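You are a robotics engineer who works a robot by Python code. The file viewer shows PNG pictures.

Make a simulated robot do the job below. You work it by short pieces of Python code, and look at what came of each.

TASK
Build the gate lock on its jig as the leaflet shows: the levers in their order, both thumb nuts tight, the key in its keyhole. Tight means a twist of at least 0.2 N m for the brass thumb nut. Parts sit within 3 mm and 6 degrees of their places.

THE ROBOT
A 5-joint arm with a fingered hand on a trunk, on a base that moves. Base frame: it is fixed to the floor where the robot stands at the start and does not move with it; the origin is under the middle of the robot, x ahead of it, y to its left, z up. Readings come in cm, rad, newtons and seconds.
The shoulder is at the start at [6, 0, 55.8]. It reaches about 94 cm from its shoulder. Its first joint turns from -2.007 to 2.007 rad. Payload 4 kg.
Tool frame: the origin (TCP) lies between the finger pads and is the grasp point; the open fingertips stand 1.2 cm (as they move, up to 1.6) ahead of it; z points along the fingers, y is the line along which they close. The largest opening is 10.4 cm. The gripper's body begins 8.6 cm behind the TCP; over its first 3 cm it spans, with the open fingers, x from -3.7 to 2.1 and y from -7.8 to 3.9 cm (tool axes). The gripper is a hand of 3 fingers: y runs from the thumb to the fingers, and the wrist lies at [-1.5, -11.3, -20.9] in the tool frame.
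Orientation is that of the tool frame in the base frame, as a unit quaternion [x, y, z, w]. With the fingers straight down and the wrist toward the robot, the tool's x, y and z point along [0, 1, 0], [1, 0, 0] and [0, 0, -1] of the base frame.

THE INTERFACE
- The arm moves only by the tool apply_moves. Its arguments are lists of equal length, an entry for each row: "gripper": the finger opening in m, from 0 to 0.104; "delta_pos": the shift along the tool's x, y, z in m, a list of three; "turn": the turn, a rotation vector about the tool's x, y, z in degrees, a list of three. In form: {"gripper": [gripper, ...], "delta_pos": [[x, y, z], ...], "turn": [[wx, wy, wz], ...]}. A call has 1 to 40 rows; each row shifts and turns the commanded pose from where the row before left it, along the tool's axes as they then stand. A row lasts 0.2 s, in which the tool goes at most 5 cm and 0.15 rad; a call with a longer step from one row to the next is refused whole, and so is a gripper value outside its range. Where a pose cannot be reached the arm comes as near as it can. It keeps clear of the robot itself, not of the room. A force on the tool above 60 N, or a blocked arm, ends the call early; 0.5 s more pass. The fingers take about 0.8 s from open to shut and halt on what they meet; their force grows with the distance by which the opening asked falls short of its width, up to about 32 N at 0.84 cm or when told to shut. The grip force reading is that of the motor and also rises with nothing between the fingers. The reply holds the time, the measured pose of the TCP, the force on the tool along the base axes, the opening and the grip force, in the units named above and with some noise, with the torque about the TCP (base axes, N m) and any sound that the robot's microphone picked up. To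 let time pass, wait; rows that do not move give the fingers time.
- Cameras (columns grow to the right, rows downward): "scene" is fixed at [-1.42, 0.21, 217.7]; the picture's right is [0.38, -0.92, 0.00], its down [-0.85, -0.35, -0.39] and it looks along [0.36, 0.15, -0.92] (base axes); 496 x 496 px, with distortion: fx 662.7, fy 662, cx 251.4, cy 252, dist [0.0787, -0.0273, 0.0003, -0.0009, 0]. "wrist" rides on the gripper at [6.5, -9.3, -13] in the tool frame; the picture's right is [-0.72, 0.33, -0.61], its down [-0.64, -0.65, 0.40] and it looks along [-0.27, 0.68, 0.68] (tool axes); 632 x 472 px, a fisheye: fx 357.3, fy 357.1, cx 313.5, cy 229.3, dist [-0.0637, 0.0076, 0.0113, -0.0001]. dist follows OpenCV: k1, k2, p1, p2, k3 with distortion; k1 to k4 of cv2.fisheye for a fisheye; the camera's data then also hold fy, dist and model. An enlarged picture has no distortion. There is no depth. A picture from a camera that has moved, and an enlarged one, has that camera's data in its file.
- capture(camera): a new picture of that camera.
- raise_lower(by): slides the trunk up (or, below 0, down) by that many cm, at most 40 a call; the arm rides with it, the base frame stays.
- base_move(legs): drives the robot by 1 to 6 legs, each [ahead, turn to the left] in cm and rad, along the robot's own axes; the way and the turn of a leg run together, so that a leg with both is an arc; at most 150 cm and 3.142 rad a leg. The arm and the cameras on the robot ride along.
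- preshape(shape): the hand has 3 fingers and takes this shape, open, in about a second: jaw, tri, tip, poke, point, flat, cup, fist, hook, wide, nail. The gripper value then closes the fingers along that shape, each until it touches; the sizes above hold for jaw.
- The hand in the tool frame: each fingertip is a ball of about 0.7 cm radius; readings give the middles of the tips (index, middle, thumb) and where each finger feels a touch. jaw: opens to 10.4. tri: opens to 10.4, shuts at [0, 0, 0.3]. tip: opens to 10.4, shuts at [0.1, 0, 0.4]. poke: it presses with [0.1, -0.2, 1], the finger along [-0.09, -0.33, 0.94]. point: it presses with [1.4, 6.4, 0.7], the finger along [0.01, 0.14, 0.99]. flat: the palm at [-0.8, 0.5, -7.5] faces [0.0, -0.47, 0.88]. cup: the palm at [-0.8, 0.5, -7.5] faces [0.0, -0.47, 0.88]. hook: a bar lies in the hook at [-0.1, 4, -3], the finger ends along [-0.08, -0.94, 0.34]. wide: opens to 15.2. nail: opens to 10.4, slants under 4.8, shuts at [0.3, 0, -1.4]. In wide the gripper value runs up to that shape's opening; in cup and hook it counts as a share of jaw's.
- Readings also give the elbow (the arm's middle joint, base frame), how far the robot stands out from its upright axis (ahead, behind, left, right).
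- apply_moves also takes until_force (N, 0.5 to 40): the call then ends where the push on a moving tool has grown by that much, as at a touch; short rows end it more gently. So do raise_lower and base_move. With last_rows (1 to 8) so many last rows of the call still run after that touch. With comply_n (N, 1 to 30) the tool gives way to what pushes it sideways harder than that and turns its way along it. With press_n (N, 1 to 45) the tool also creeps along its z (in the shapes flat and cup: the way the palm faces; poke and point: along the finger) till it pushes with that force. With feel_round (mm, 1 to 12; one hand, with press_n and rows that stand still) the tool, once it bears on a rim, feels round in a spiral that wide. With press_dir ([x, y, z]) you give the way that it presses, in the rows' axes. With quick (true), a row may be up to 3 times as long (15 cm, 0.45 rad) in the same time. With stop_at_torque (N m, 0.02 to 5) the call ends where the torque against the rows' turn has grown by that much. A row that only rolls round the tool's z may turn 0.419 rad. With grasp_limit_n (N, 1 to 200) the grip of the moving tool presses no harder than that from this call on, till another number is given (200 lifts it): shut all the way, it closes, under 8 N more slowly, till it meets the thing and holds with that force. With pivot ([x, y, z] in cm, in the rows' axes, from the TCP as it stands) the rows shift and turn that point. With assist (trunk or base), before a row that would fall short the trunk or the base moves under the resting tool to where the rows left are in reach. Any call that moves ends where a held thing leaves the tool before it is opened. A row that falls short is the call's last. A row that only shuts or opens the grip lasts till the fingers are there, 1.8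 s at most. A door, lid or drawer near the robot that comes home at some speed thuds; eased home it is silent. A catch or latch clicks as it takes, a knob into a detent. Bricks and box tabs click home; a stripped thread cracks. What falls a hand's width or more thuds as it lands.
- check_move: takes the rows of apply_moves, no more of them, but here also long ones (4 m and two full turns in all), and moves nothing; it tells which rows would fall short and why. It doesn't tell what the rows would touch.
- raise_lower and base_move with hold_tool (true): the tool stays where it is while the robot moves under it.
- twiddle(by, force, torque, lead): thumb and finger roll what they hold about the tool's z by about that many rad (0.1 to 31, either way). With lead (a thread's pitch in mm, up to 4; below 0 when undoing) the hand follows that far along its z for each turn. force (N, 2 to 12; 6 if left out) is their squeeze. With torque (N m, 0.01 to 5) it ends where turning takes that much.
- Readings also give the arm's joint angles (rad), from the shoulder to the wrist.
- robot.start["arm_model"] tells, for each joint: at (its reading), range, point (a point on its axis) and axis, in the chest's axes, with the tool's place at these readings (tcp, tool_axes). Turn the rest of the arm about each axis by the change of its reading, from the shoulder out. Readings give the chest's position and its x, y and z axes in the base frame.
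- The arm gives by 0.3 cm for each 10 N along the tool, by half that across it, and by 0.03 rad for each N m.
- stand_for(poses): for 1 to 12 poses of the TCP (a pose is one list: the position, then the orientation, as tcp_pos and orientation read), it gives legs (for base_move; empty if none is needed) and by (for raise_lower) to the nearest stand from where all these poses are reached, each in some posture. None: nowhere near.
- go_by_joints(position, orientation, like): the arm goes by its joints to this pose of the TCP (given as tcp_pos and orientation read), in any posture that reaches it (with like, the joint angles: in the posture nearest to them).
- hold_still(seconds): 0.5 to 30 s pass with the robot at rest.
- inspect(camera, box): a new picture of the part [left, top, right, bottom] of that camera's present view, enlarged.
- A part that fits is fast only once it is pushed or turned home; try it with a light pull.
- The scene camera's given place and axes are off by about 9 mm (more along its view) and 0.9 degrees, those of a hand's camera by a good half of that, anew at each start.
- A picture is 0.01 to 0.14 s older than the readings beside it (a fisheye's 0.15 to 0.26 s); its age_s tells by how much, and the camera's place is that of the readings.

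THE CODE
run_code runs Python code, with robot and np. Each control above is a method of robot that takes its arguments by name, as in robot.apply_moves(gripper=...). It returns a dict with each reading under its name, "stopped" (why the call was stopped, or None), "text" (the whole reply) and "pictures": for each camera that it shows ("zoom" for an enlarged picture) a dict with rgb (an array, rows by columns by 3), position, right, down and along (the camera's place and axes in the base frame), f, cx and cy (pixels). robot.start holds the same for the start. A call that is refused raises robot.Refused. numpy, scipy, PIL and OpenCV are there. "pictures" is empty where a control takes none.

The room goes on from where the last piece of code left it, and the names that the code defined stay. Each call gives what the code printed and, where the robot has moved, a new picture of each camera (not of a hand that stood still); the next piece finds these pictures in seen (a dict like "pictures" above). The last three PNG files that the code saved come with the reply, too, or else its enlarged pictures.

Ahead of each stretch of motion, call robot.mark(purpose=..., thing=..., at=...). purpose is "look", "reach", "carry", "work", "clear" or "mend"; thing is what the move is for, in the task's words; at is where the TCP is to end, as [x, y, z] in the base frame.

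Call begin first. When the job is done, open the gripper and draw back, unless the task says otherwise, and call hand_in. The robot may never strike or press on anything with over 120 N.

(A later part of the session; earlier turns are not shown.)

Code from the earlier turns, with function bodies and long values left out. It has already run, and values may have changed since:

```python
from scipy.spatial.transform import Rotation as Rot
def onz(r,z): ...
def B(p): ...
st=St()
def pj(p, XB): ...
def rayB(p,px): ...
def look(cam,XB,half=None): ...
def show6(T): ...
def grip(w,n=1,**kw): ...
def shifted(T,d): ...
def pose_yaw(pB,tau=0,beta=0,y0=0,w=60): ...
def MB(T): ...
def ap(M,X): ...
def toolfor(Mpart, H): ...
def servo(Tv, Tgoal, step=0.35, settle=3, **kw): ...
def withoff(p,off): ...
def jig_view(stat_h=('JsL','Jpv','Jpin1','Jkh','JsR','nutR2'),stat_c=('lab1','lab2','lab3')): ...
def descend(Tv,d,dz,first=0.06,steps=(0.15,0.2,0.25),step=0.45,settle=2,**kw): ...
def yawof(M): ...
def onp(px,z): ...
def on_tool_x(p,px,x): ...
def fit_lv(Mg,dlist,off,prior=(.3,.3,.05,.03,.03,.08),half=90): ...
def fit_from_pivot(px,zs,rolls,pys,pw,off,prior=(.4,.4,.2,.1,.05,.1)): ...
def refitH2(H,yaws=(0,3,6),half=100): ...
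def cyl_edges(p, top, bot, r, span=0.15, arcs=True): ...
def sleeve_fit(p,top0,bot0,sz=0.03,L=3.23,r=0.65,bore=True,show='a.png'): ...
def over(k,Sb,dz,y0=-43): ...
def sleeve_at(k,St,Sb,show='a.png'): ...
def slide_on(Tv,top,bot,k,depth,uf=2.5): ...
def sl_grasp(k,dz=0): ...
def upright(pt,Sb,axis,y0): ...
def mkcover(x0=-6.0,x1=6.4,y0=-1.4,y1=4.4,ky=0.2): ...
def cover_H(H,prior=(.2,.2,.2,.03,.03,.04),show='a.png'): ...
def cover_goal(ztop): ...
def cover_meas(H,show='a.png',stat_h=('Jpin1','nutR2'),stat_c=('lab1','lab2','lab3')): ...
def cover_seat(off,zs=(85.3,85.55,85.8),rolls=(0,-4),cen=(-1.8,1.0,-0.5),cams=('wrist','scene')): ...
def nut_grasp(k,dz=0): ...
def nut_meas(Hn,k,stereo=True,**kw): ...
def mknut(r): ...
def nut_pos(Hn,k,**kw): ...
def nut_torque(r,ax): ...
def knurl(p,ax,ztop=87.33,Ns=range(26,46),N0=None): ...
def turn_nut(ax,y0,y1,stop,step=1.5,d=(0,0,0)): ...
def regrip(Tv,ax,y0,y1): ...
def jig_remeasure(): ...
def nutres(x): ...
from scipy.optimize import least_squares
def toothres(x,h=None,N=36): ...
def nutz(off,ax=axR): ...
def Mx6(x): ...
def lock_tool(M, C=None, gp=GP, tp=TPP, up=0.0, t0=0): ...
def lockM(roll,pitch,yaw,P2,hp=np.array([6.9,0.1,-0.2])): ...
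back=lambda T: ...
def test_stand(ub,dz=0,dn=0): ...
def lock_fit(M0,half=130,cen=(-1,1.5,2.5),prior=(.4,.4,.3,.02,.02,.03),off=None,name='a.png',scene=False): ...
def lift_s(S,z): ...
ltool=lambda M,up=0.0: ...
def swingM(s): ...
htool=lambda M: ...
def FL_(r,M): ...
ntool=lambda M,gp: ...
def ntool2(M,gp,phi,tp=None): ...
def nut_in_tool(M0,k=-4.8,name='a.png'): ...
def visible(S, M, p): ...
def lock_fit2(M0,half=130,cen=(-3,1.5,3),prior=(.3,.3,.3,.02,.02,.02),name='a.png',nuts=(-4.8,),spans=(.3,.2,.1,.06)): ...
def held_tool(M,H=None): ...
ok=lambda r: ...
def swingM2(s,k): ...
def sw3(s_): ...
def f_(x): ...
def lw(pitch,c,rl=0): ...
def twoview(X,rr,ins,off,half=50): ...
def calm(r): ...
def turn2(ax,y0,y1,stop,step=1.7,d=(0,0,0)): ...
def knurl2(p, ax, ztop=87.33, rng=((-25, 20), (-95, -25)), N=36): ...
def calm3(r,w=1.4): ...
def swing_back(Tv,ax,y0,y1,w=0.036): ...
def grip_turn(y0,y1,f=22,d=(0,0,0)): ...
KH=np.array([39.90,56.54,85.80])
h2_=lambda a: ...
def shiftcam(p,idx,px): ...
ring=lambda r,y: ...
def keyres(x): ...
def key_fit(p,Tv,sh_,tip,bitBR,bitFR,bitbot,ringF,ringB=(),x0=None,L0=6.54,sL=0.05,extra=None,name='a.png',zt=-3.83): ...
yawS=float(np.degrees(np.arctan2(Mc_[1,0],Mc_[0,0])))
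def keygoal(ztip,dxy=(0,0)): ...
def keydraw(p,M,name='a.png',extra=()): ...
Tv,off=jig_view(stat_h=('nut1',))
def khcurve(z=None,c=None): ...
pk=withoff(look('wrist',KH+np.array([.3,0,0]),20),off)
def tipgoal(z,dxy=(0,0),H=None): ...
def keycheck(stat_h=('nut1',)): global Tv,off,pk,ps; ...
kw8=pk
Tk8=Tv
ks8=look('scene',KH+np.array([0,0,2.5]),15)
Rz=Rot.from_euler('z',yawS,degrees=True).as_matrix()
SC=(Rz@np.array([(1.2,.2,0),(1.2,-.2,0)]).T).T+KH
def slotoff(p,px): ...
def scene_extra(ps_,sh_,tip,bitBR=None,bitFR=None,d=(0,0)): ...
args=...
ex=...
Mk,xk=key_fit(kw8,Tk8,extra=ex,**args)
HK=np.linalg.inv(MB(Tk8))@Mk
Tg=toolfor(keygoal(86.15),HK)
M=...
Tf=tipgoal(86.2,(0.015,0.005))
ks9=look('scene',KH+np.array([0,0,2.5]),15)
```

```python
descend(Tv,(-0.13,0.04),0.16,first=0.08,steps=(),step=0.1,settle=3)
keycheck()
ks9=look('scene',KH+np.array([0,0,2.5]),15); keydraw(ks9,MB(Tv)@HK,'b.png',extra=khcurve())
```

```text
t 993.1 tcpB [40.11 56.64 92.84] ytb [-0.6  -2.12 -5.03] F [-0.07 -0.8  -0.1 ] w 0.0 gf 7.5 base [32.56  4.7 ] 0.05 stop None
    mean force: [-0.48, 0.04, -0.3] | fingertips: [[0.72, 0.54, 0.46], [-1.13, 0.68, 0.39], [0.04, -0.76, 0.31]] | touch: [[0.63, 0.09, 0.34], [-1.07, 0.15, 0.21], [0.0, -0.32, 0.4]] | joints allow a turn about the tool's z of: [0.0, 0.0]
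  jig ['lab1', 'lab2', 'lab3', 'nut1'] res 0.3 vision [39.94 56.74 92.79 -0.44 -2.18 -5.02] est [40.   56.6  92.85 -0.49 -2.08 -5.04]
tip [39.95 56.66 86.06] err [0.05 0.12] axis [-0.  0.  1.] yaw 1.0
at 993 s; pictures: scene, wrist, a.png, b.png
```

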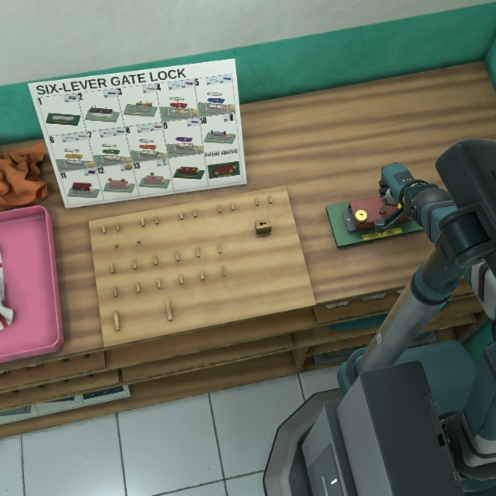

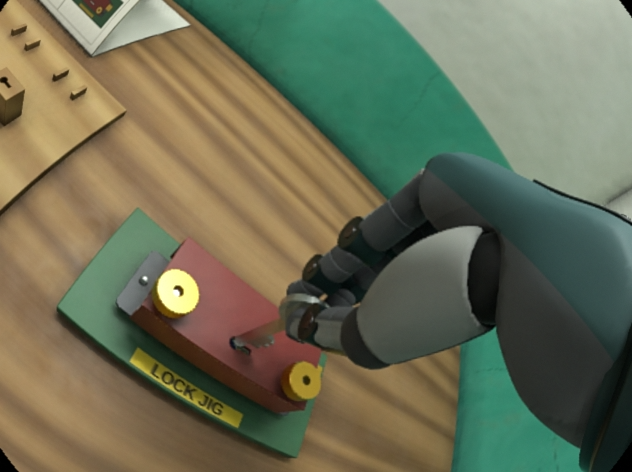

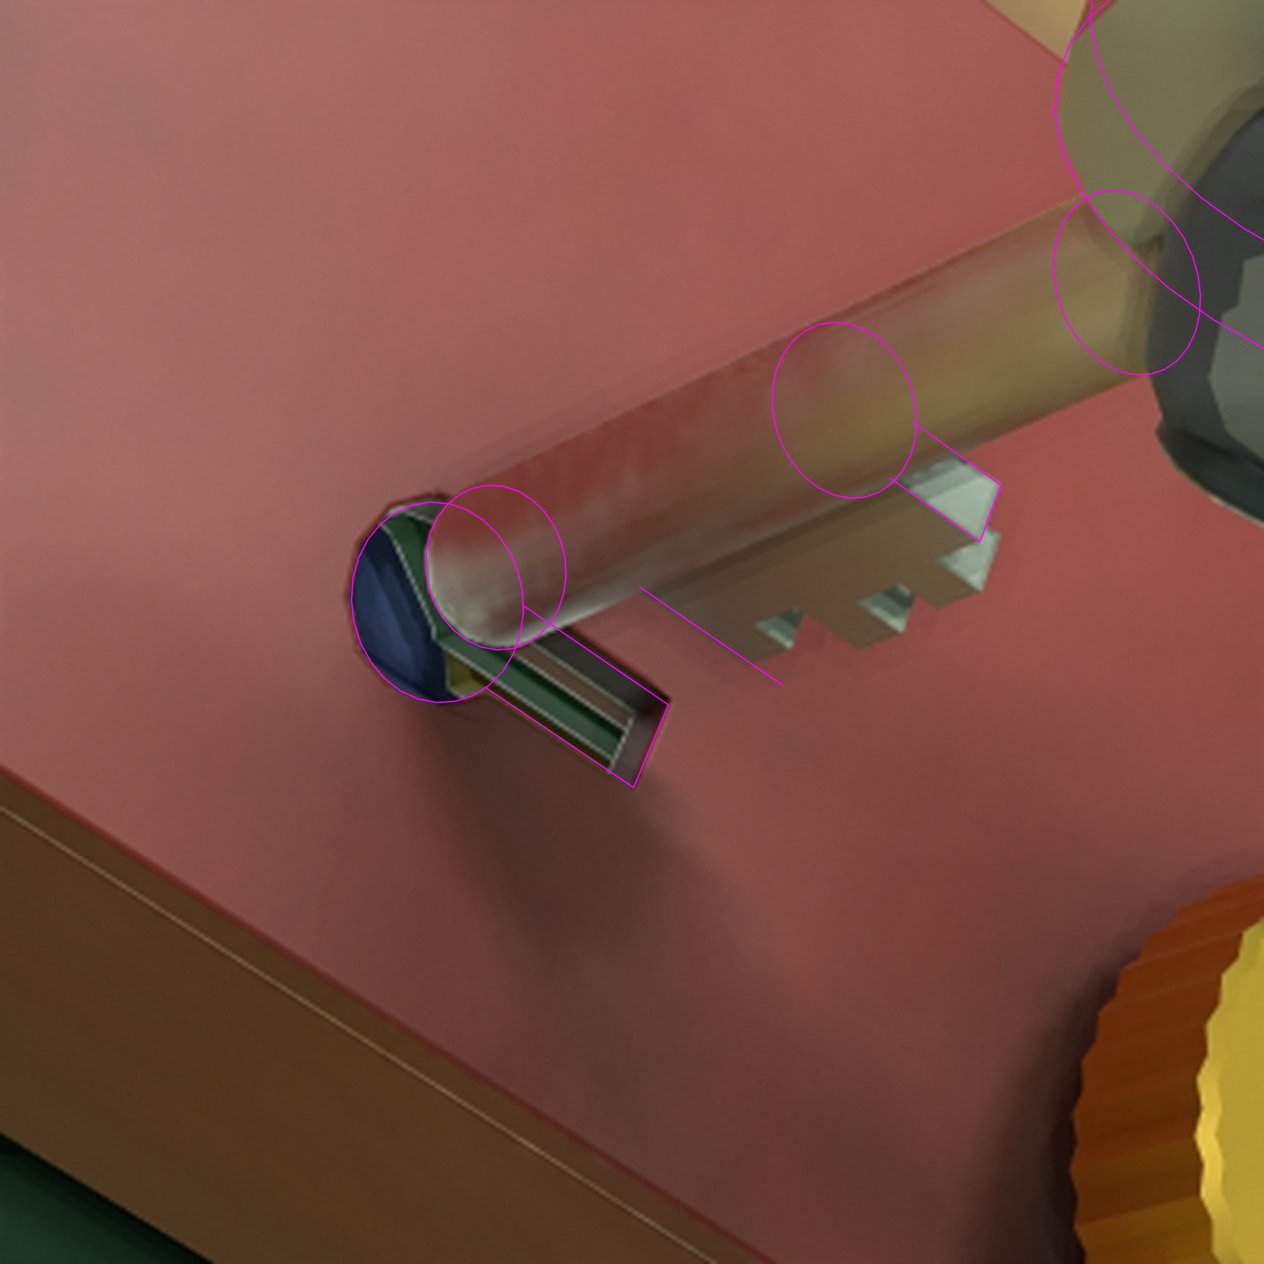

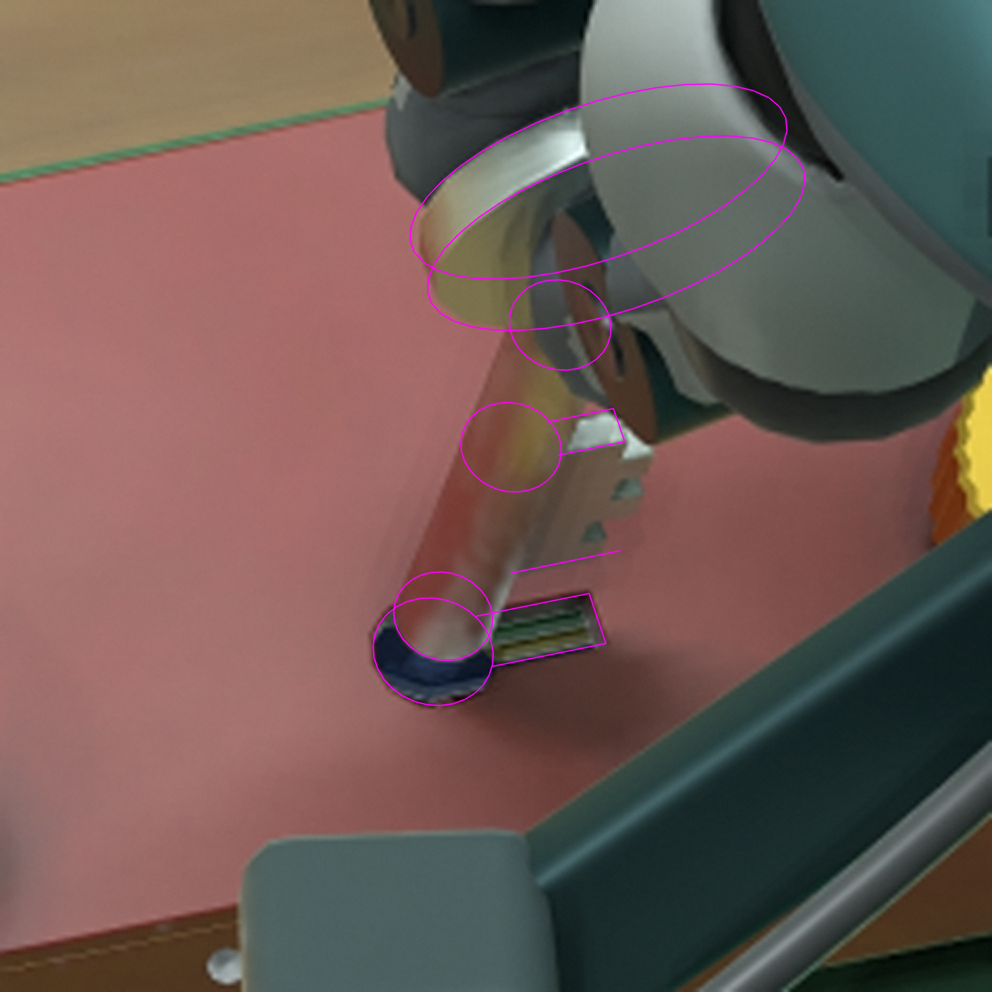

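```python
descend(Tv,(-0.035,-0.105),0.12,first=0.06,steps=(),step=0.1,settle=3)
keycheck()
ks9=look('scene',KH+np.array([0,0,2.5]),15); keydraw(ks9,MB(Tv)@HK,'b.png',extra=khcurve())
```

```text
t 994.2 tcpB [39.93 56.43 92.77] ytb [-0.6  -2.12 -5.03] F [ 0.64  0.41 -0.8 ] w 0.0 gf 7.7 base [32.56  4.7 ] 0.05 stop None
    mean force: [0.09, 0.42, -0.57] | fingertips: [[0.72, 0.54, 0.46], [-1.18, 0.63, 0.42], [0.04, -0.76, 0.31]] | touch: [[0.7, 0.06, 0.45], [-1.12, 0.23, 0.33], [0.03, -0.26, 0.41]] | joints allow a turn about the tool's z of: [0.0, 0.0]
  jig ['lab1', 'lab2', 'lab3', 'nut1'] res 0.3 vision [39.91 56.58 92.63 -0.43 -2.1  -5.03] est [39.97 56.45 92.71 -0.49 -2.08 -5.04]
tip [39.92 56.5  85.9 ] err [ 0.02 -0.04] axis [0. 0. 1.] yaw 1.1
at 994 s; pictures: scene, wrist, a.png, b.png
```

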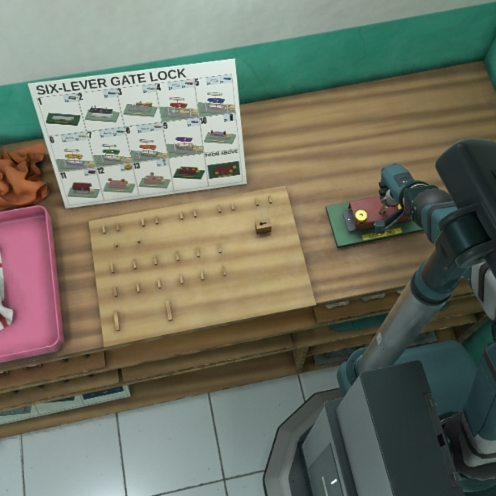

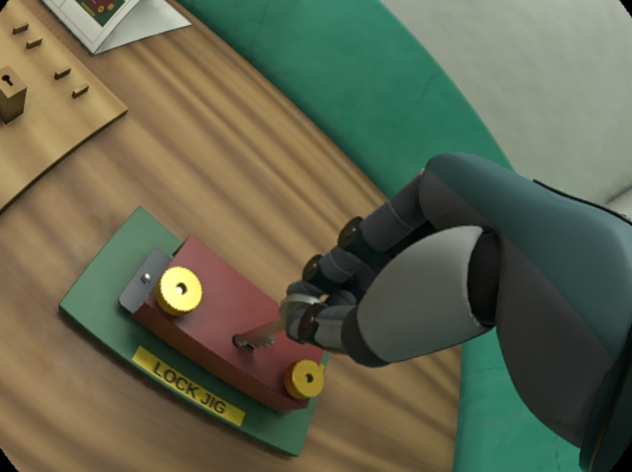

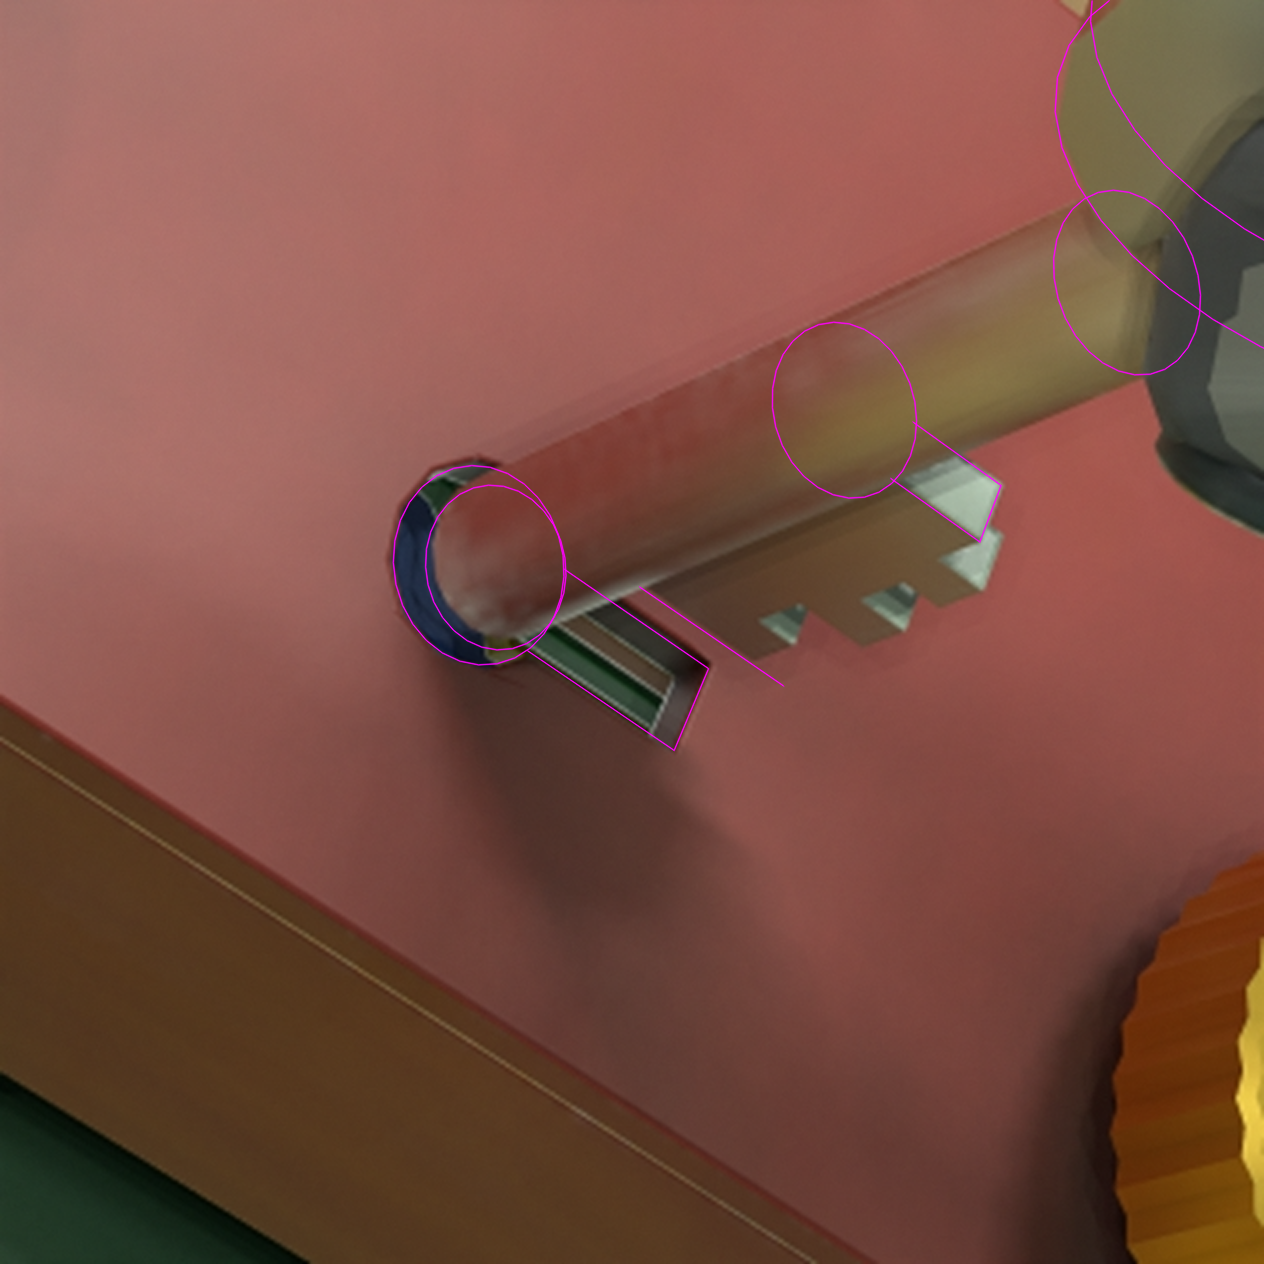

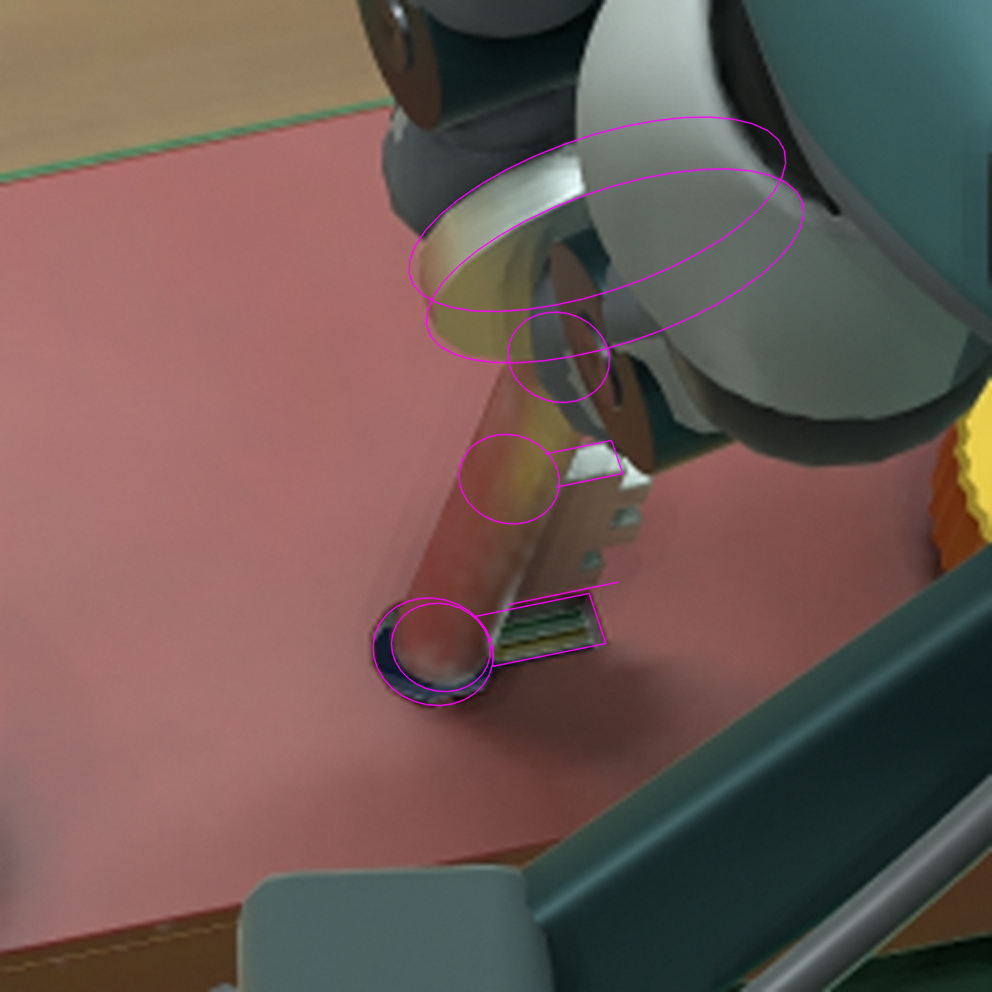

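```python
robot.mark(purpose='carry',thing='key',at=[float(v) for v in shifted(Tv,[0,0,-3.9])[:3,3]])
descend(Tv,(-0.015,-0.015),0.78,first=0.1,steps=(0.15,0.2),step=0.25,settle=2,until_force=3)
keycheck()
ks9=look('scene',KH+np.array([0,0,2.5]),15); keydraw(ks9,MB(Tv)@HK,'b.png',extra=khcurve())
```

```text
t 995.8 tcpB [39.94 56.5  91.95] ytb [-0.6  -2.12 -5.03] F [-0.07  0.78  0.3 ] w 0.0 gf 8.0 base [32.56  4.7 ] 0.05 stop None
    mean force: [0.49, -0.02, -0.59] | fingertips: [[0.72, 0.54, 0.46], [-1.18, 0.63, 0.42], [0.04, -0.76, 0.31]] | touch: [[0.75, 0.07, 0.57], [-1.2, 0.16, 0.25], [-0.02, -0.33, 0.42]] | joints allow a turn about the tool's z of: [0.0, 0.0]
  jig ['lab1', 'lab2', 'lab3', 'nut1'] res 0.25 vision [39.9  56.62 91.87 -0.44 -2.13 -5.05] est [39.94 56.46 91.94 -0.49 -2.08 -5.04]
tip [39.91 56.54 85.14] err [ 0.01 -0.  ] axis [0. 0. 1.] yaw 1.0
at 996 s; pictures: scene, wrist, a.png, b.png
```

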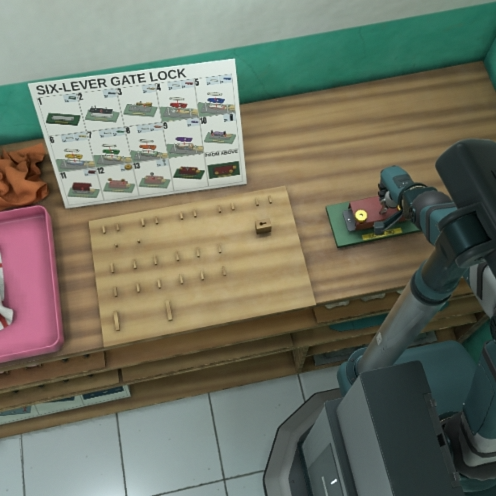

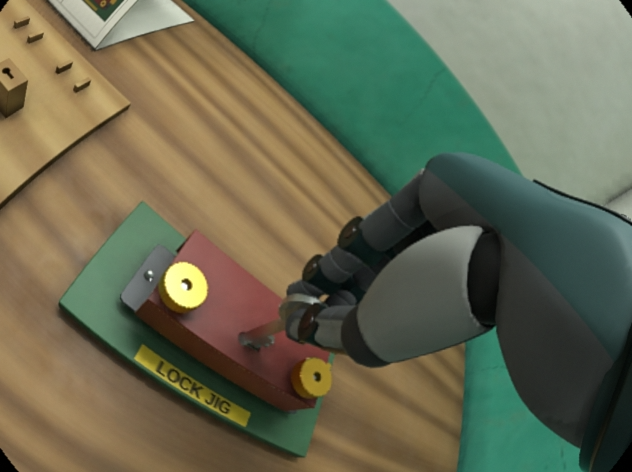

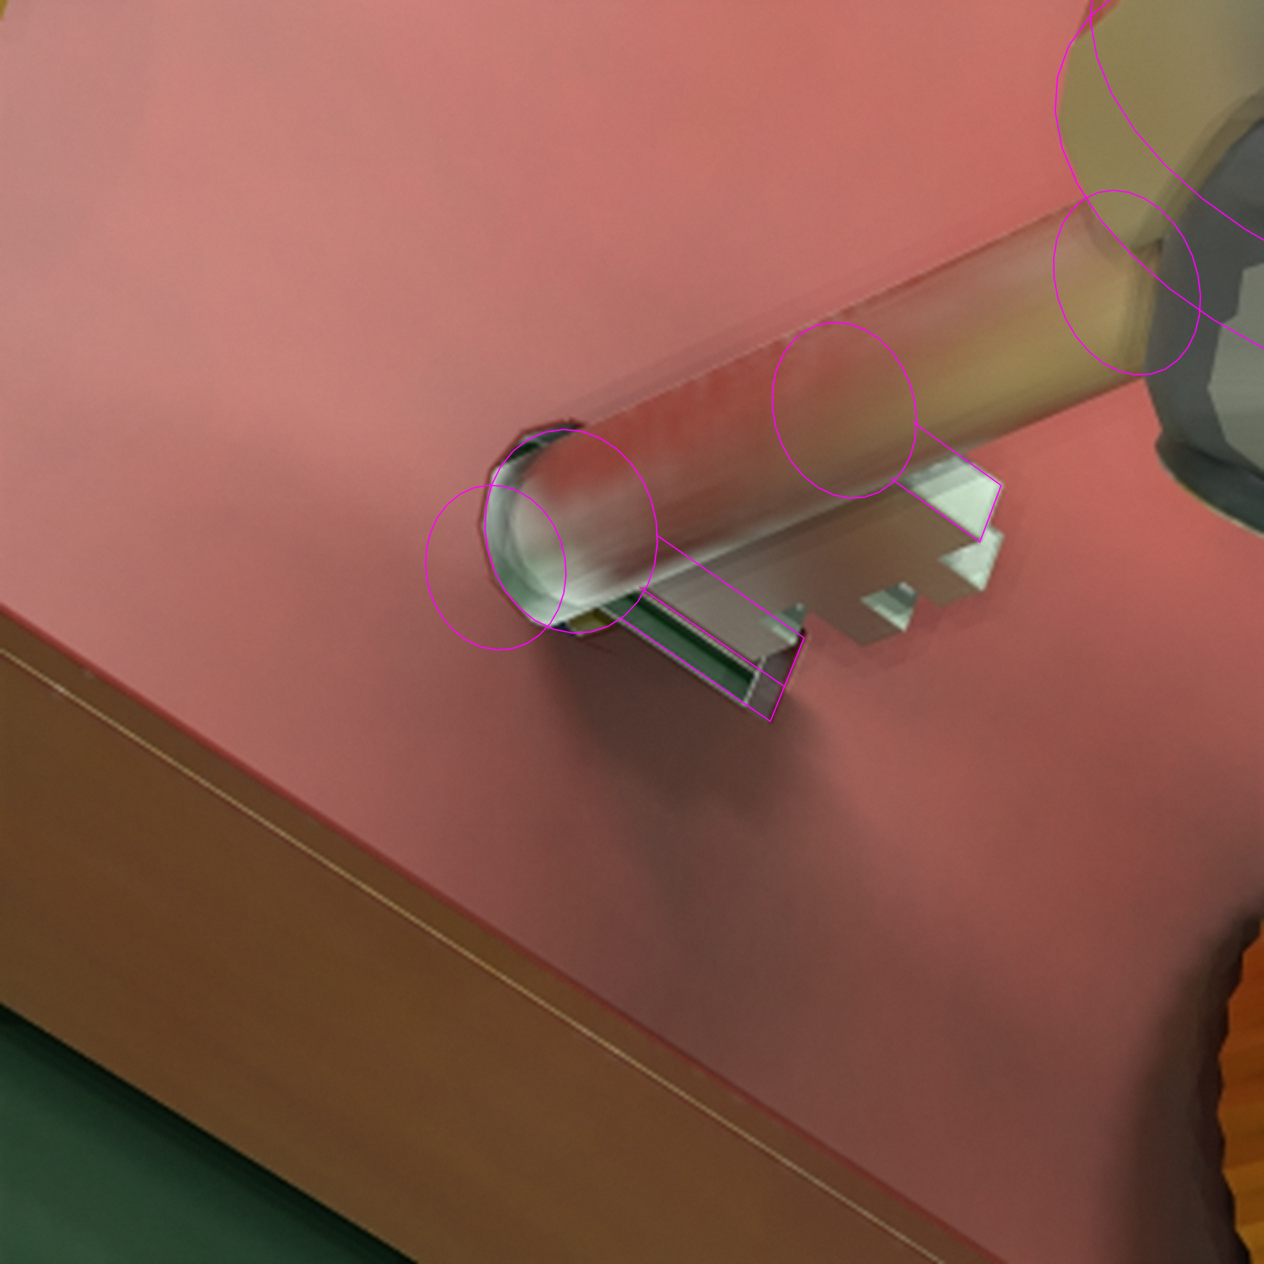

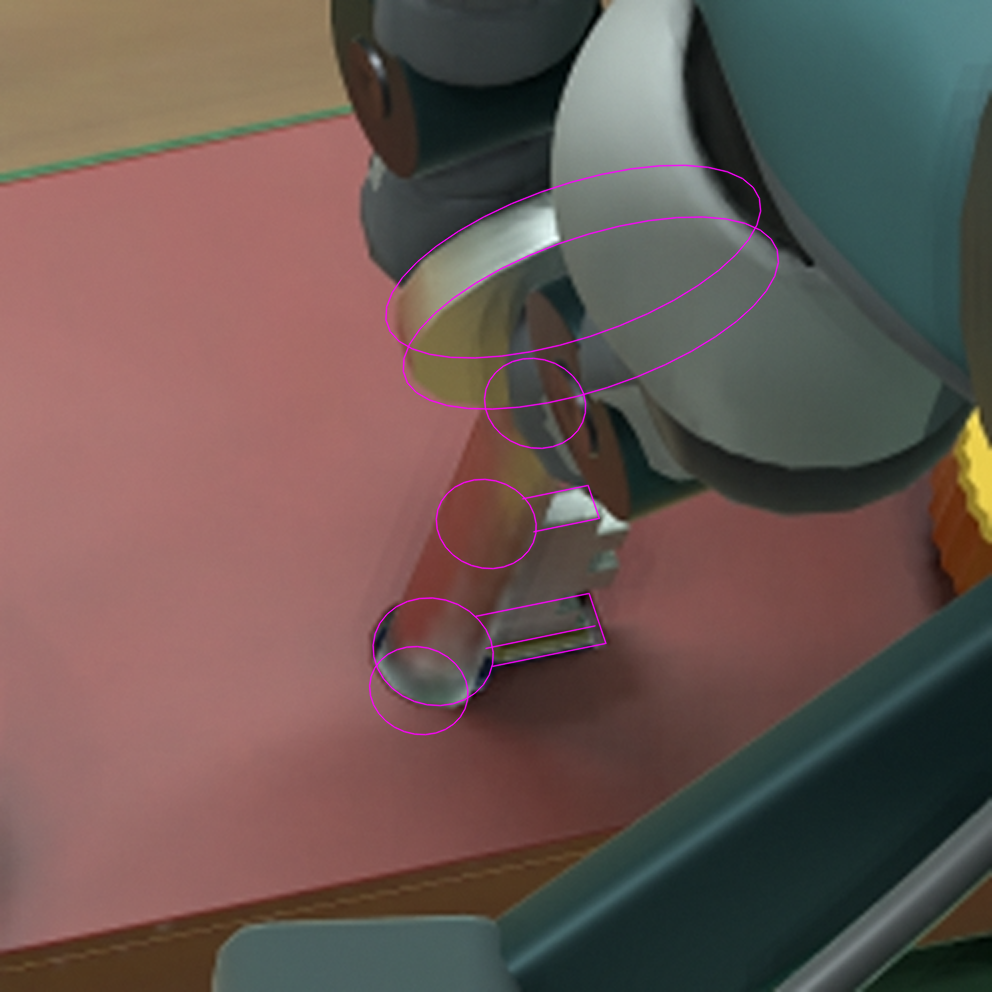

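```python
descend(Tv,(0.0,-0.015),3.2,first=0.12,steps=(0.2,0.25),step=0.3,settle=1,until_force=2.5)
print(st.r['text'][:300])
keycheck()
ks9=look('scene',KH+np.array([0,0,1.5]),15); keydraw(ks9,MB(Tv)@HK,'b.png',extra=khcurve())
```

```text
t 999.0 tcpB [39.85 56.38 89.06] ytb [-0.45 -1.97 -5.07] F [-0.34 -0.86  0.7 ] w 0.0 gf 7.8 base [32.56  4.69] 0.05 stop stopped in row 13: the force on the tool changed by as much as was asked; the commanded pose now lies on the row's line, as far along as the tool got
    fingertips: [[0.49, 0.33, 0.43], [-1.1, 0.59, 0.26], [-0.16, -0.38, 0.22]] | touch: [[0.45, 0.04, 0.36], [-1.13, 0.28, 0.26], [-0.12, -0.15, 0.3]] | joints allow a turn about the tool's z of: [0.0, 0.0] | stopped in row 13: the force on the tool changed by as much as was asked; the commanded pose now lies on the row's line, as far along as the tool got
time: 999.0
tcp_pos: [69.03, -0.98, 89.06]
orientation: [0.47, 0.882, 0.031, 0.036]
contact_force: [-0.9, -0.2, 0.7]
torque: [0.0, -0.01, -0.01]
grip_width: 0.0
grasp_force: 7.8
shape: jaw
fingertips: [[0.49, 0.33, 0.43], [-1.1, 0.59, 0.26], [-0.16, -0.38, 0.22]]
touch: [[0.45, 0.04, 0.36], [-1.13, 
  jig ['lab1', 'lab2', 'lab3', 'nut1'] res 0.39 vision [39.82 56.59 88.82 -0.43 -2.05 -5.  ] est [39.86 56.39 88.93 -0.46 -2.01 -5.1 ]
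tip [39.82 56.51 82.08] err [-0.08 -0.03] axis [0. 0. 1.] yaw 1.1
at 999 s; pictures: scene, wrist, a.png, b.png
```

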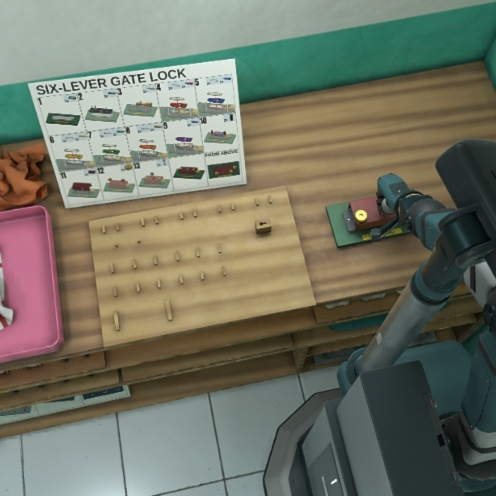

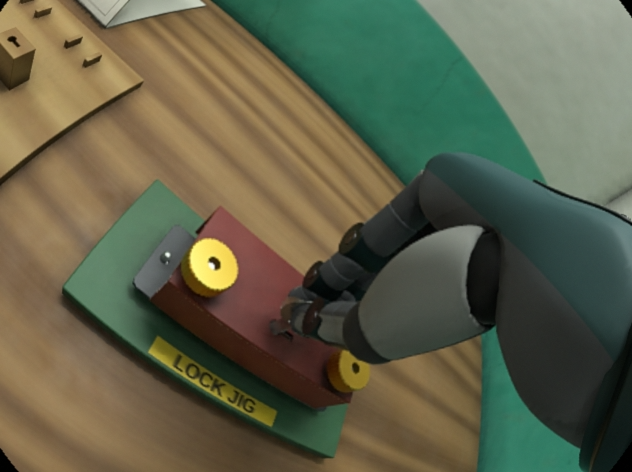

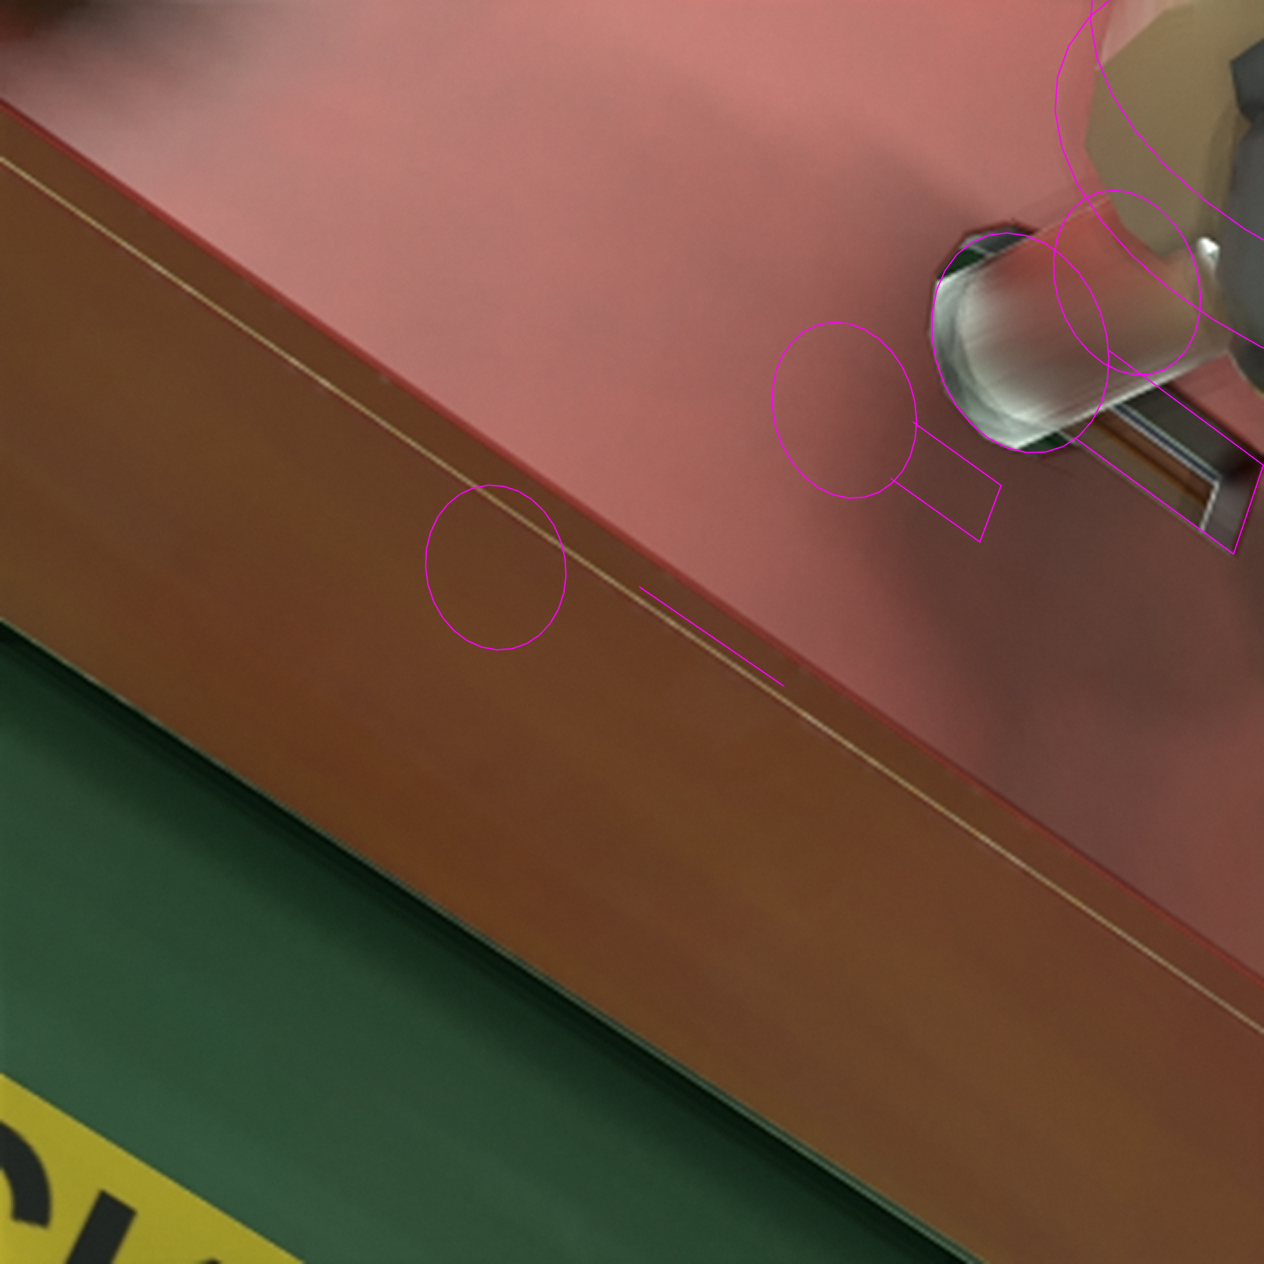

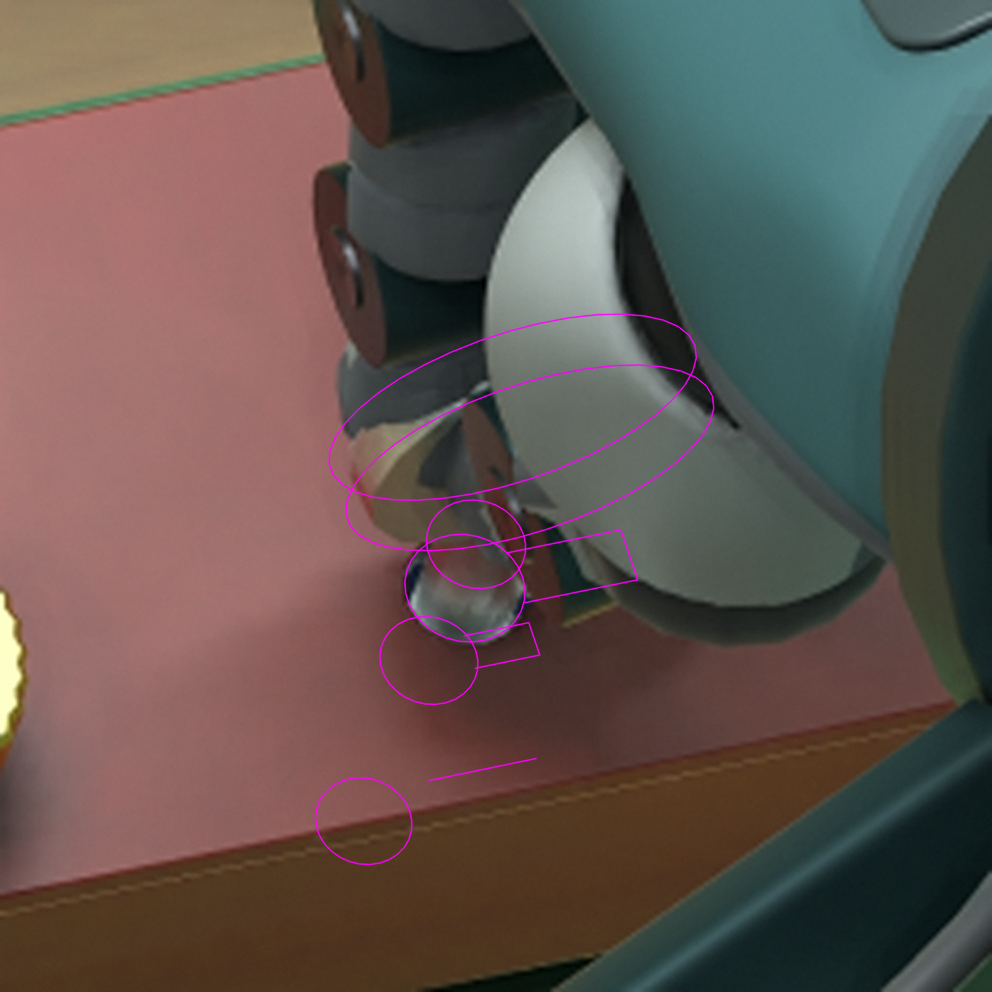

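```python
robot.mark(purpose='clear',thing='key',at=[float(v) for v in Tv[:3,3]])
grip(0.03,1)
Tv,off=jig_view(stat_h=('nut1',))
kw10=withoff(look('wrist',KH+np.array([0,0,2.]),42),off); ks10=look('scene',KH+np.array([0,0,2.]),15)
keydraw(kw10,keygoal(82.0),'a.png',extra=khcurve()); keydraw(ks10,keygoal(82.0),'b.png',extra=khcurve())
```

```text
t 1000.4 tcpB [39.85 56.39 89.04] ytb [-0.45 -1.97 -5.07] F [-0.07  0.78  0.2 ] w 2.86 gf 0.1 base [32.56  4.7 ] 0.05 stop None
    mean force: [-0.26, -0.15, 0.32] | fingertips: [[0.53, 2.22, 0.4], [-1.13, 2.2, 0.41], [0.04, -2.32, 0.32]] | joints allow a turn about the tool's z of: [0.0, 0.0]
  jig ['lab1', 'lab2', 'lab3', 'nut1'] res 0.28 vision [39.82 56.59 88.8  -0.43 -2.08 -5.04] est [39.86 56.39 88.91 -0.46 -2.01 -5.1 ]
at 1000 s; pictures: scene, wrist, a.png, b.png
```

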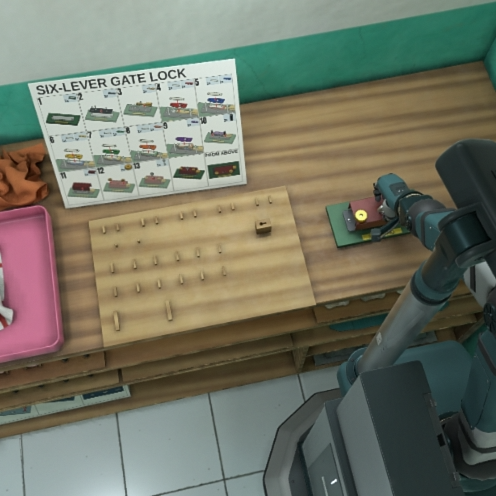

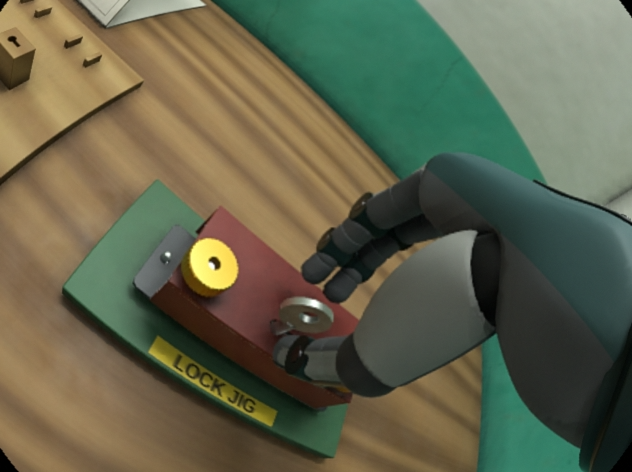

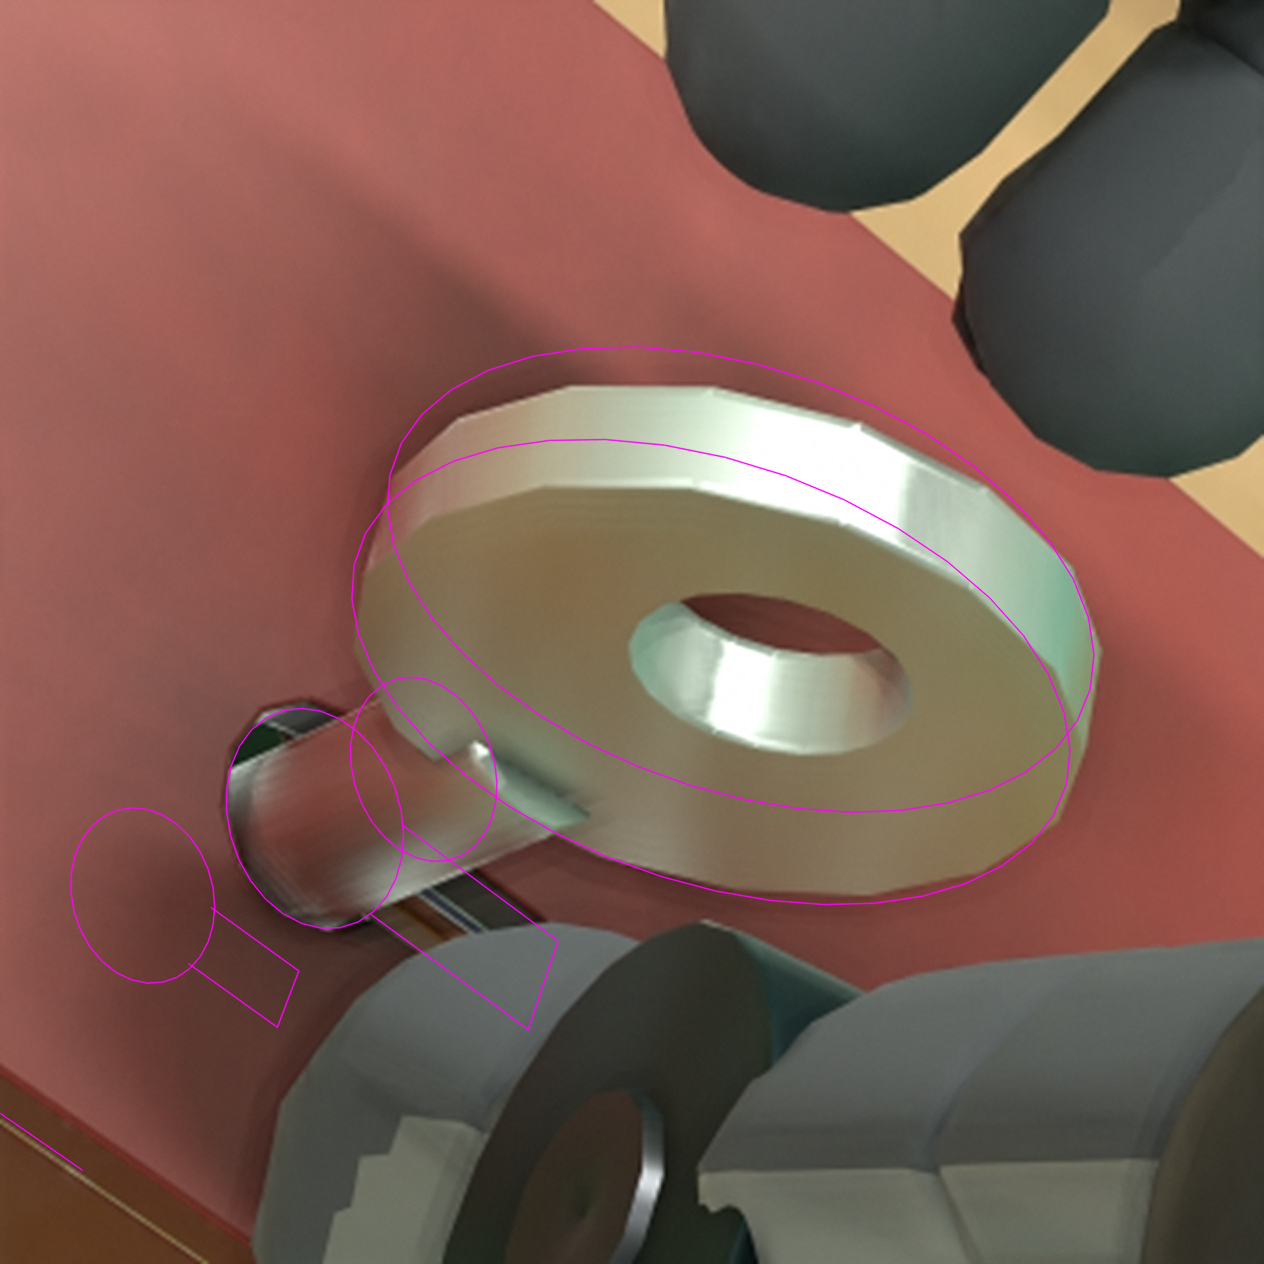

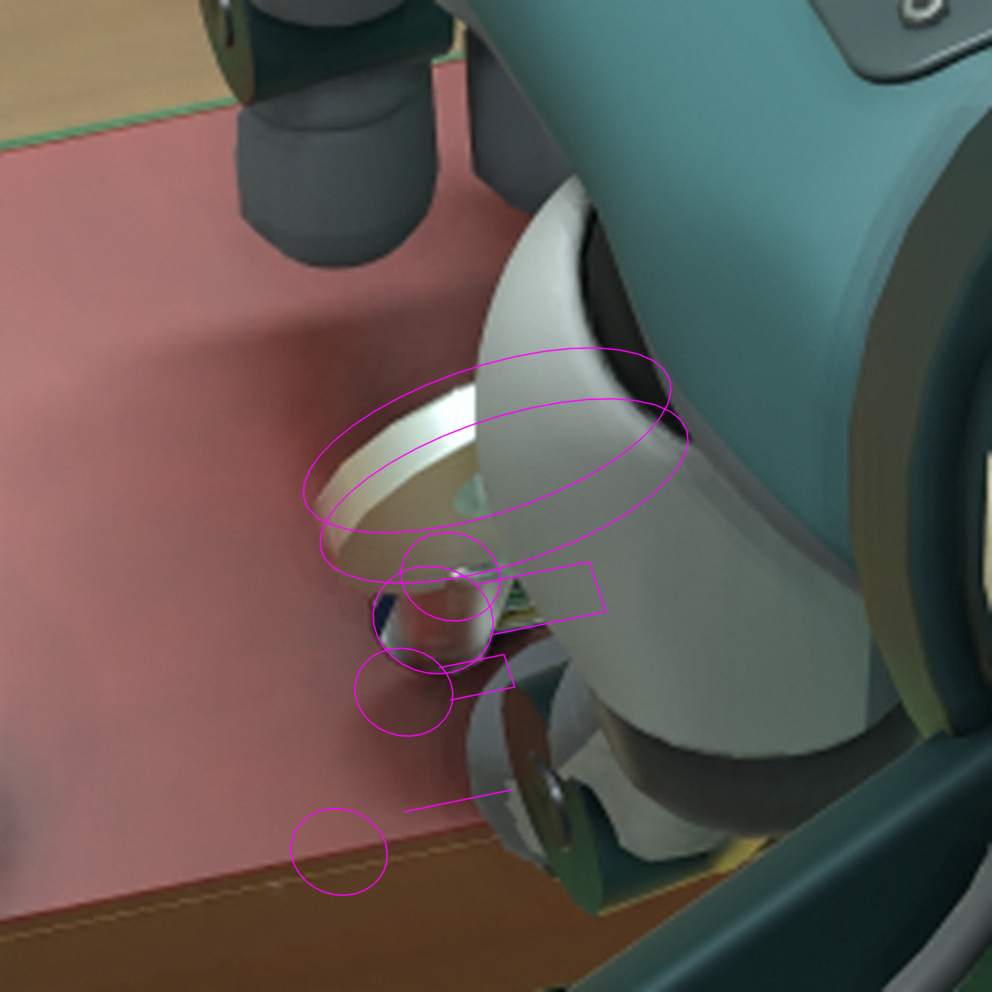

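```python
FV={0:(355,645),1:(365,575),2:(433,518),3:(543,486),4:(692,488),5:(843,523),6:(972,590),7:(1055,670),9:(1057,822),10:(984,872),11:(873,894),12:(740,891)}
BV={1:(393,477),2:(460,419),3:(570,386),4:(712,389),5:(858,426),6:(987,488),7:(1073,568),8:(1102,652)}
def bow_fit(p,FV,BV,sh_,N,ps_=None,sF=(),sB=(),ph0=200,fixR=None,verbose=True):
    def pose(x):
        M=np.eye(4); M[:3,:3]=Rot.from_euler('ZXY',[x[3],x[4],x[5]],degrees=True).as_matrix(); M[:3,3]=x[:3]; return M   # origin: ring centre
    def vert(x,k,s): a=np.radians(x[7]-k*360/N); return np.array([x[6]*np.cos(a),s*x[8]/2,x[6]*np.sin(a)])
    def f(x):
        M=pose(x); Mi=np.linalg.inv(M); e=[]
        for V,s in ((FV,-1),(BV,1)):
            for k,a in V.items(): e+=list((pj(p,ap(M,vert(x,k,s)))-h2_(a))/1.0)
        for a in sh_:
            o,d=rayB(p,h2_(a)); o=ap(Mi,o); d=Mi[:3,:3]@d; e.append((abs(o[0]*d[1]-o[1]*d[0])/np.hypot(d[0],d[1])-0.345)/0.008)
        if ps_ is not None:
            for P,s in ((sF,-1),(sB,1)):
                for a in P:
                    o,d=rayB(ps_,h2_(a)); o=ap(Mi,o); d=Mi[:3,:3]@d; X=o+d*(s*x[8]/2-o[1])/d[1]; e.append((np.hypot(X[0],X[2])-x[6]*0.99)/0.05)
        c=M[:3,3]+M[:3,2]*(85.7-M[2,3])/M[2,2]; e+=list((c[:2]-KH[:2])/0.06)
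        e.append((x[6]-(fixR or 1.3))/(0.002 if fixR else 0.03))
        return np.array(e)
    s=least_squares(f,[39.9,56.54,88.2,5,0,0,1.3,ph0,.4]); M=pose(s.x)
    c=lambda z:(M[:3,3]+M[:3,2]*(z-M[2,3])/M[2,2])[:2]-KH[:2]
    if verbose: print(N,s.x.round(2),'rms',np.sqrt(np.mean(s.fun**2)).round(2),'axis',M[:3,2].round(3),'at cover',c(85.7).round(2),'at plate',c(82.2).round(2))
    return M,s.x,vert
for N in (16,18,20):
    r_=bow_fit(kw10,FV,BV,[(235,767),(380,703),(340,924),(550,832)],N,ks10,sF=[(337,555),(400,482),(470,442)],sB=[(317,505),(385,432),(472,384)])
    if N==16: M16=r_
```

```text
16 [ 39.91  56.46  88.25   6.14   0.34  -0.19   1.3  225.04   0.39] rms 0.74 axis [-0.   -0.01  1.  ] at cover [ 0.02 -0.07] at plate [ 0.03 -0.04]
18 [ 39.96  56.52  87.96   8.76  -3.31   3.67   1.37 210.58   0.4 ] rms 7.49 axis [0.05 0.07 1.  ] at cover [-0.06 -0.17] at plate [-0.25 -0.4 ]
20 [ 40.    56.57  87.66  11.88  -6.23   7.51   1.48 198.89   0.4 ] rms 12.69 axis [0.11 0.13 0.99] at cover [-0.11 -0.23] at plate [-0.49 -0.7 ]
at 1000 s; pictures: none, as the robot has not moved
```

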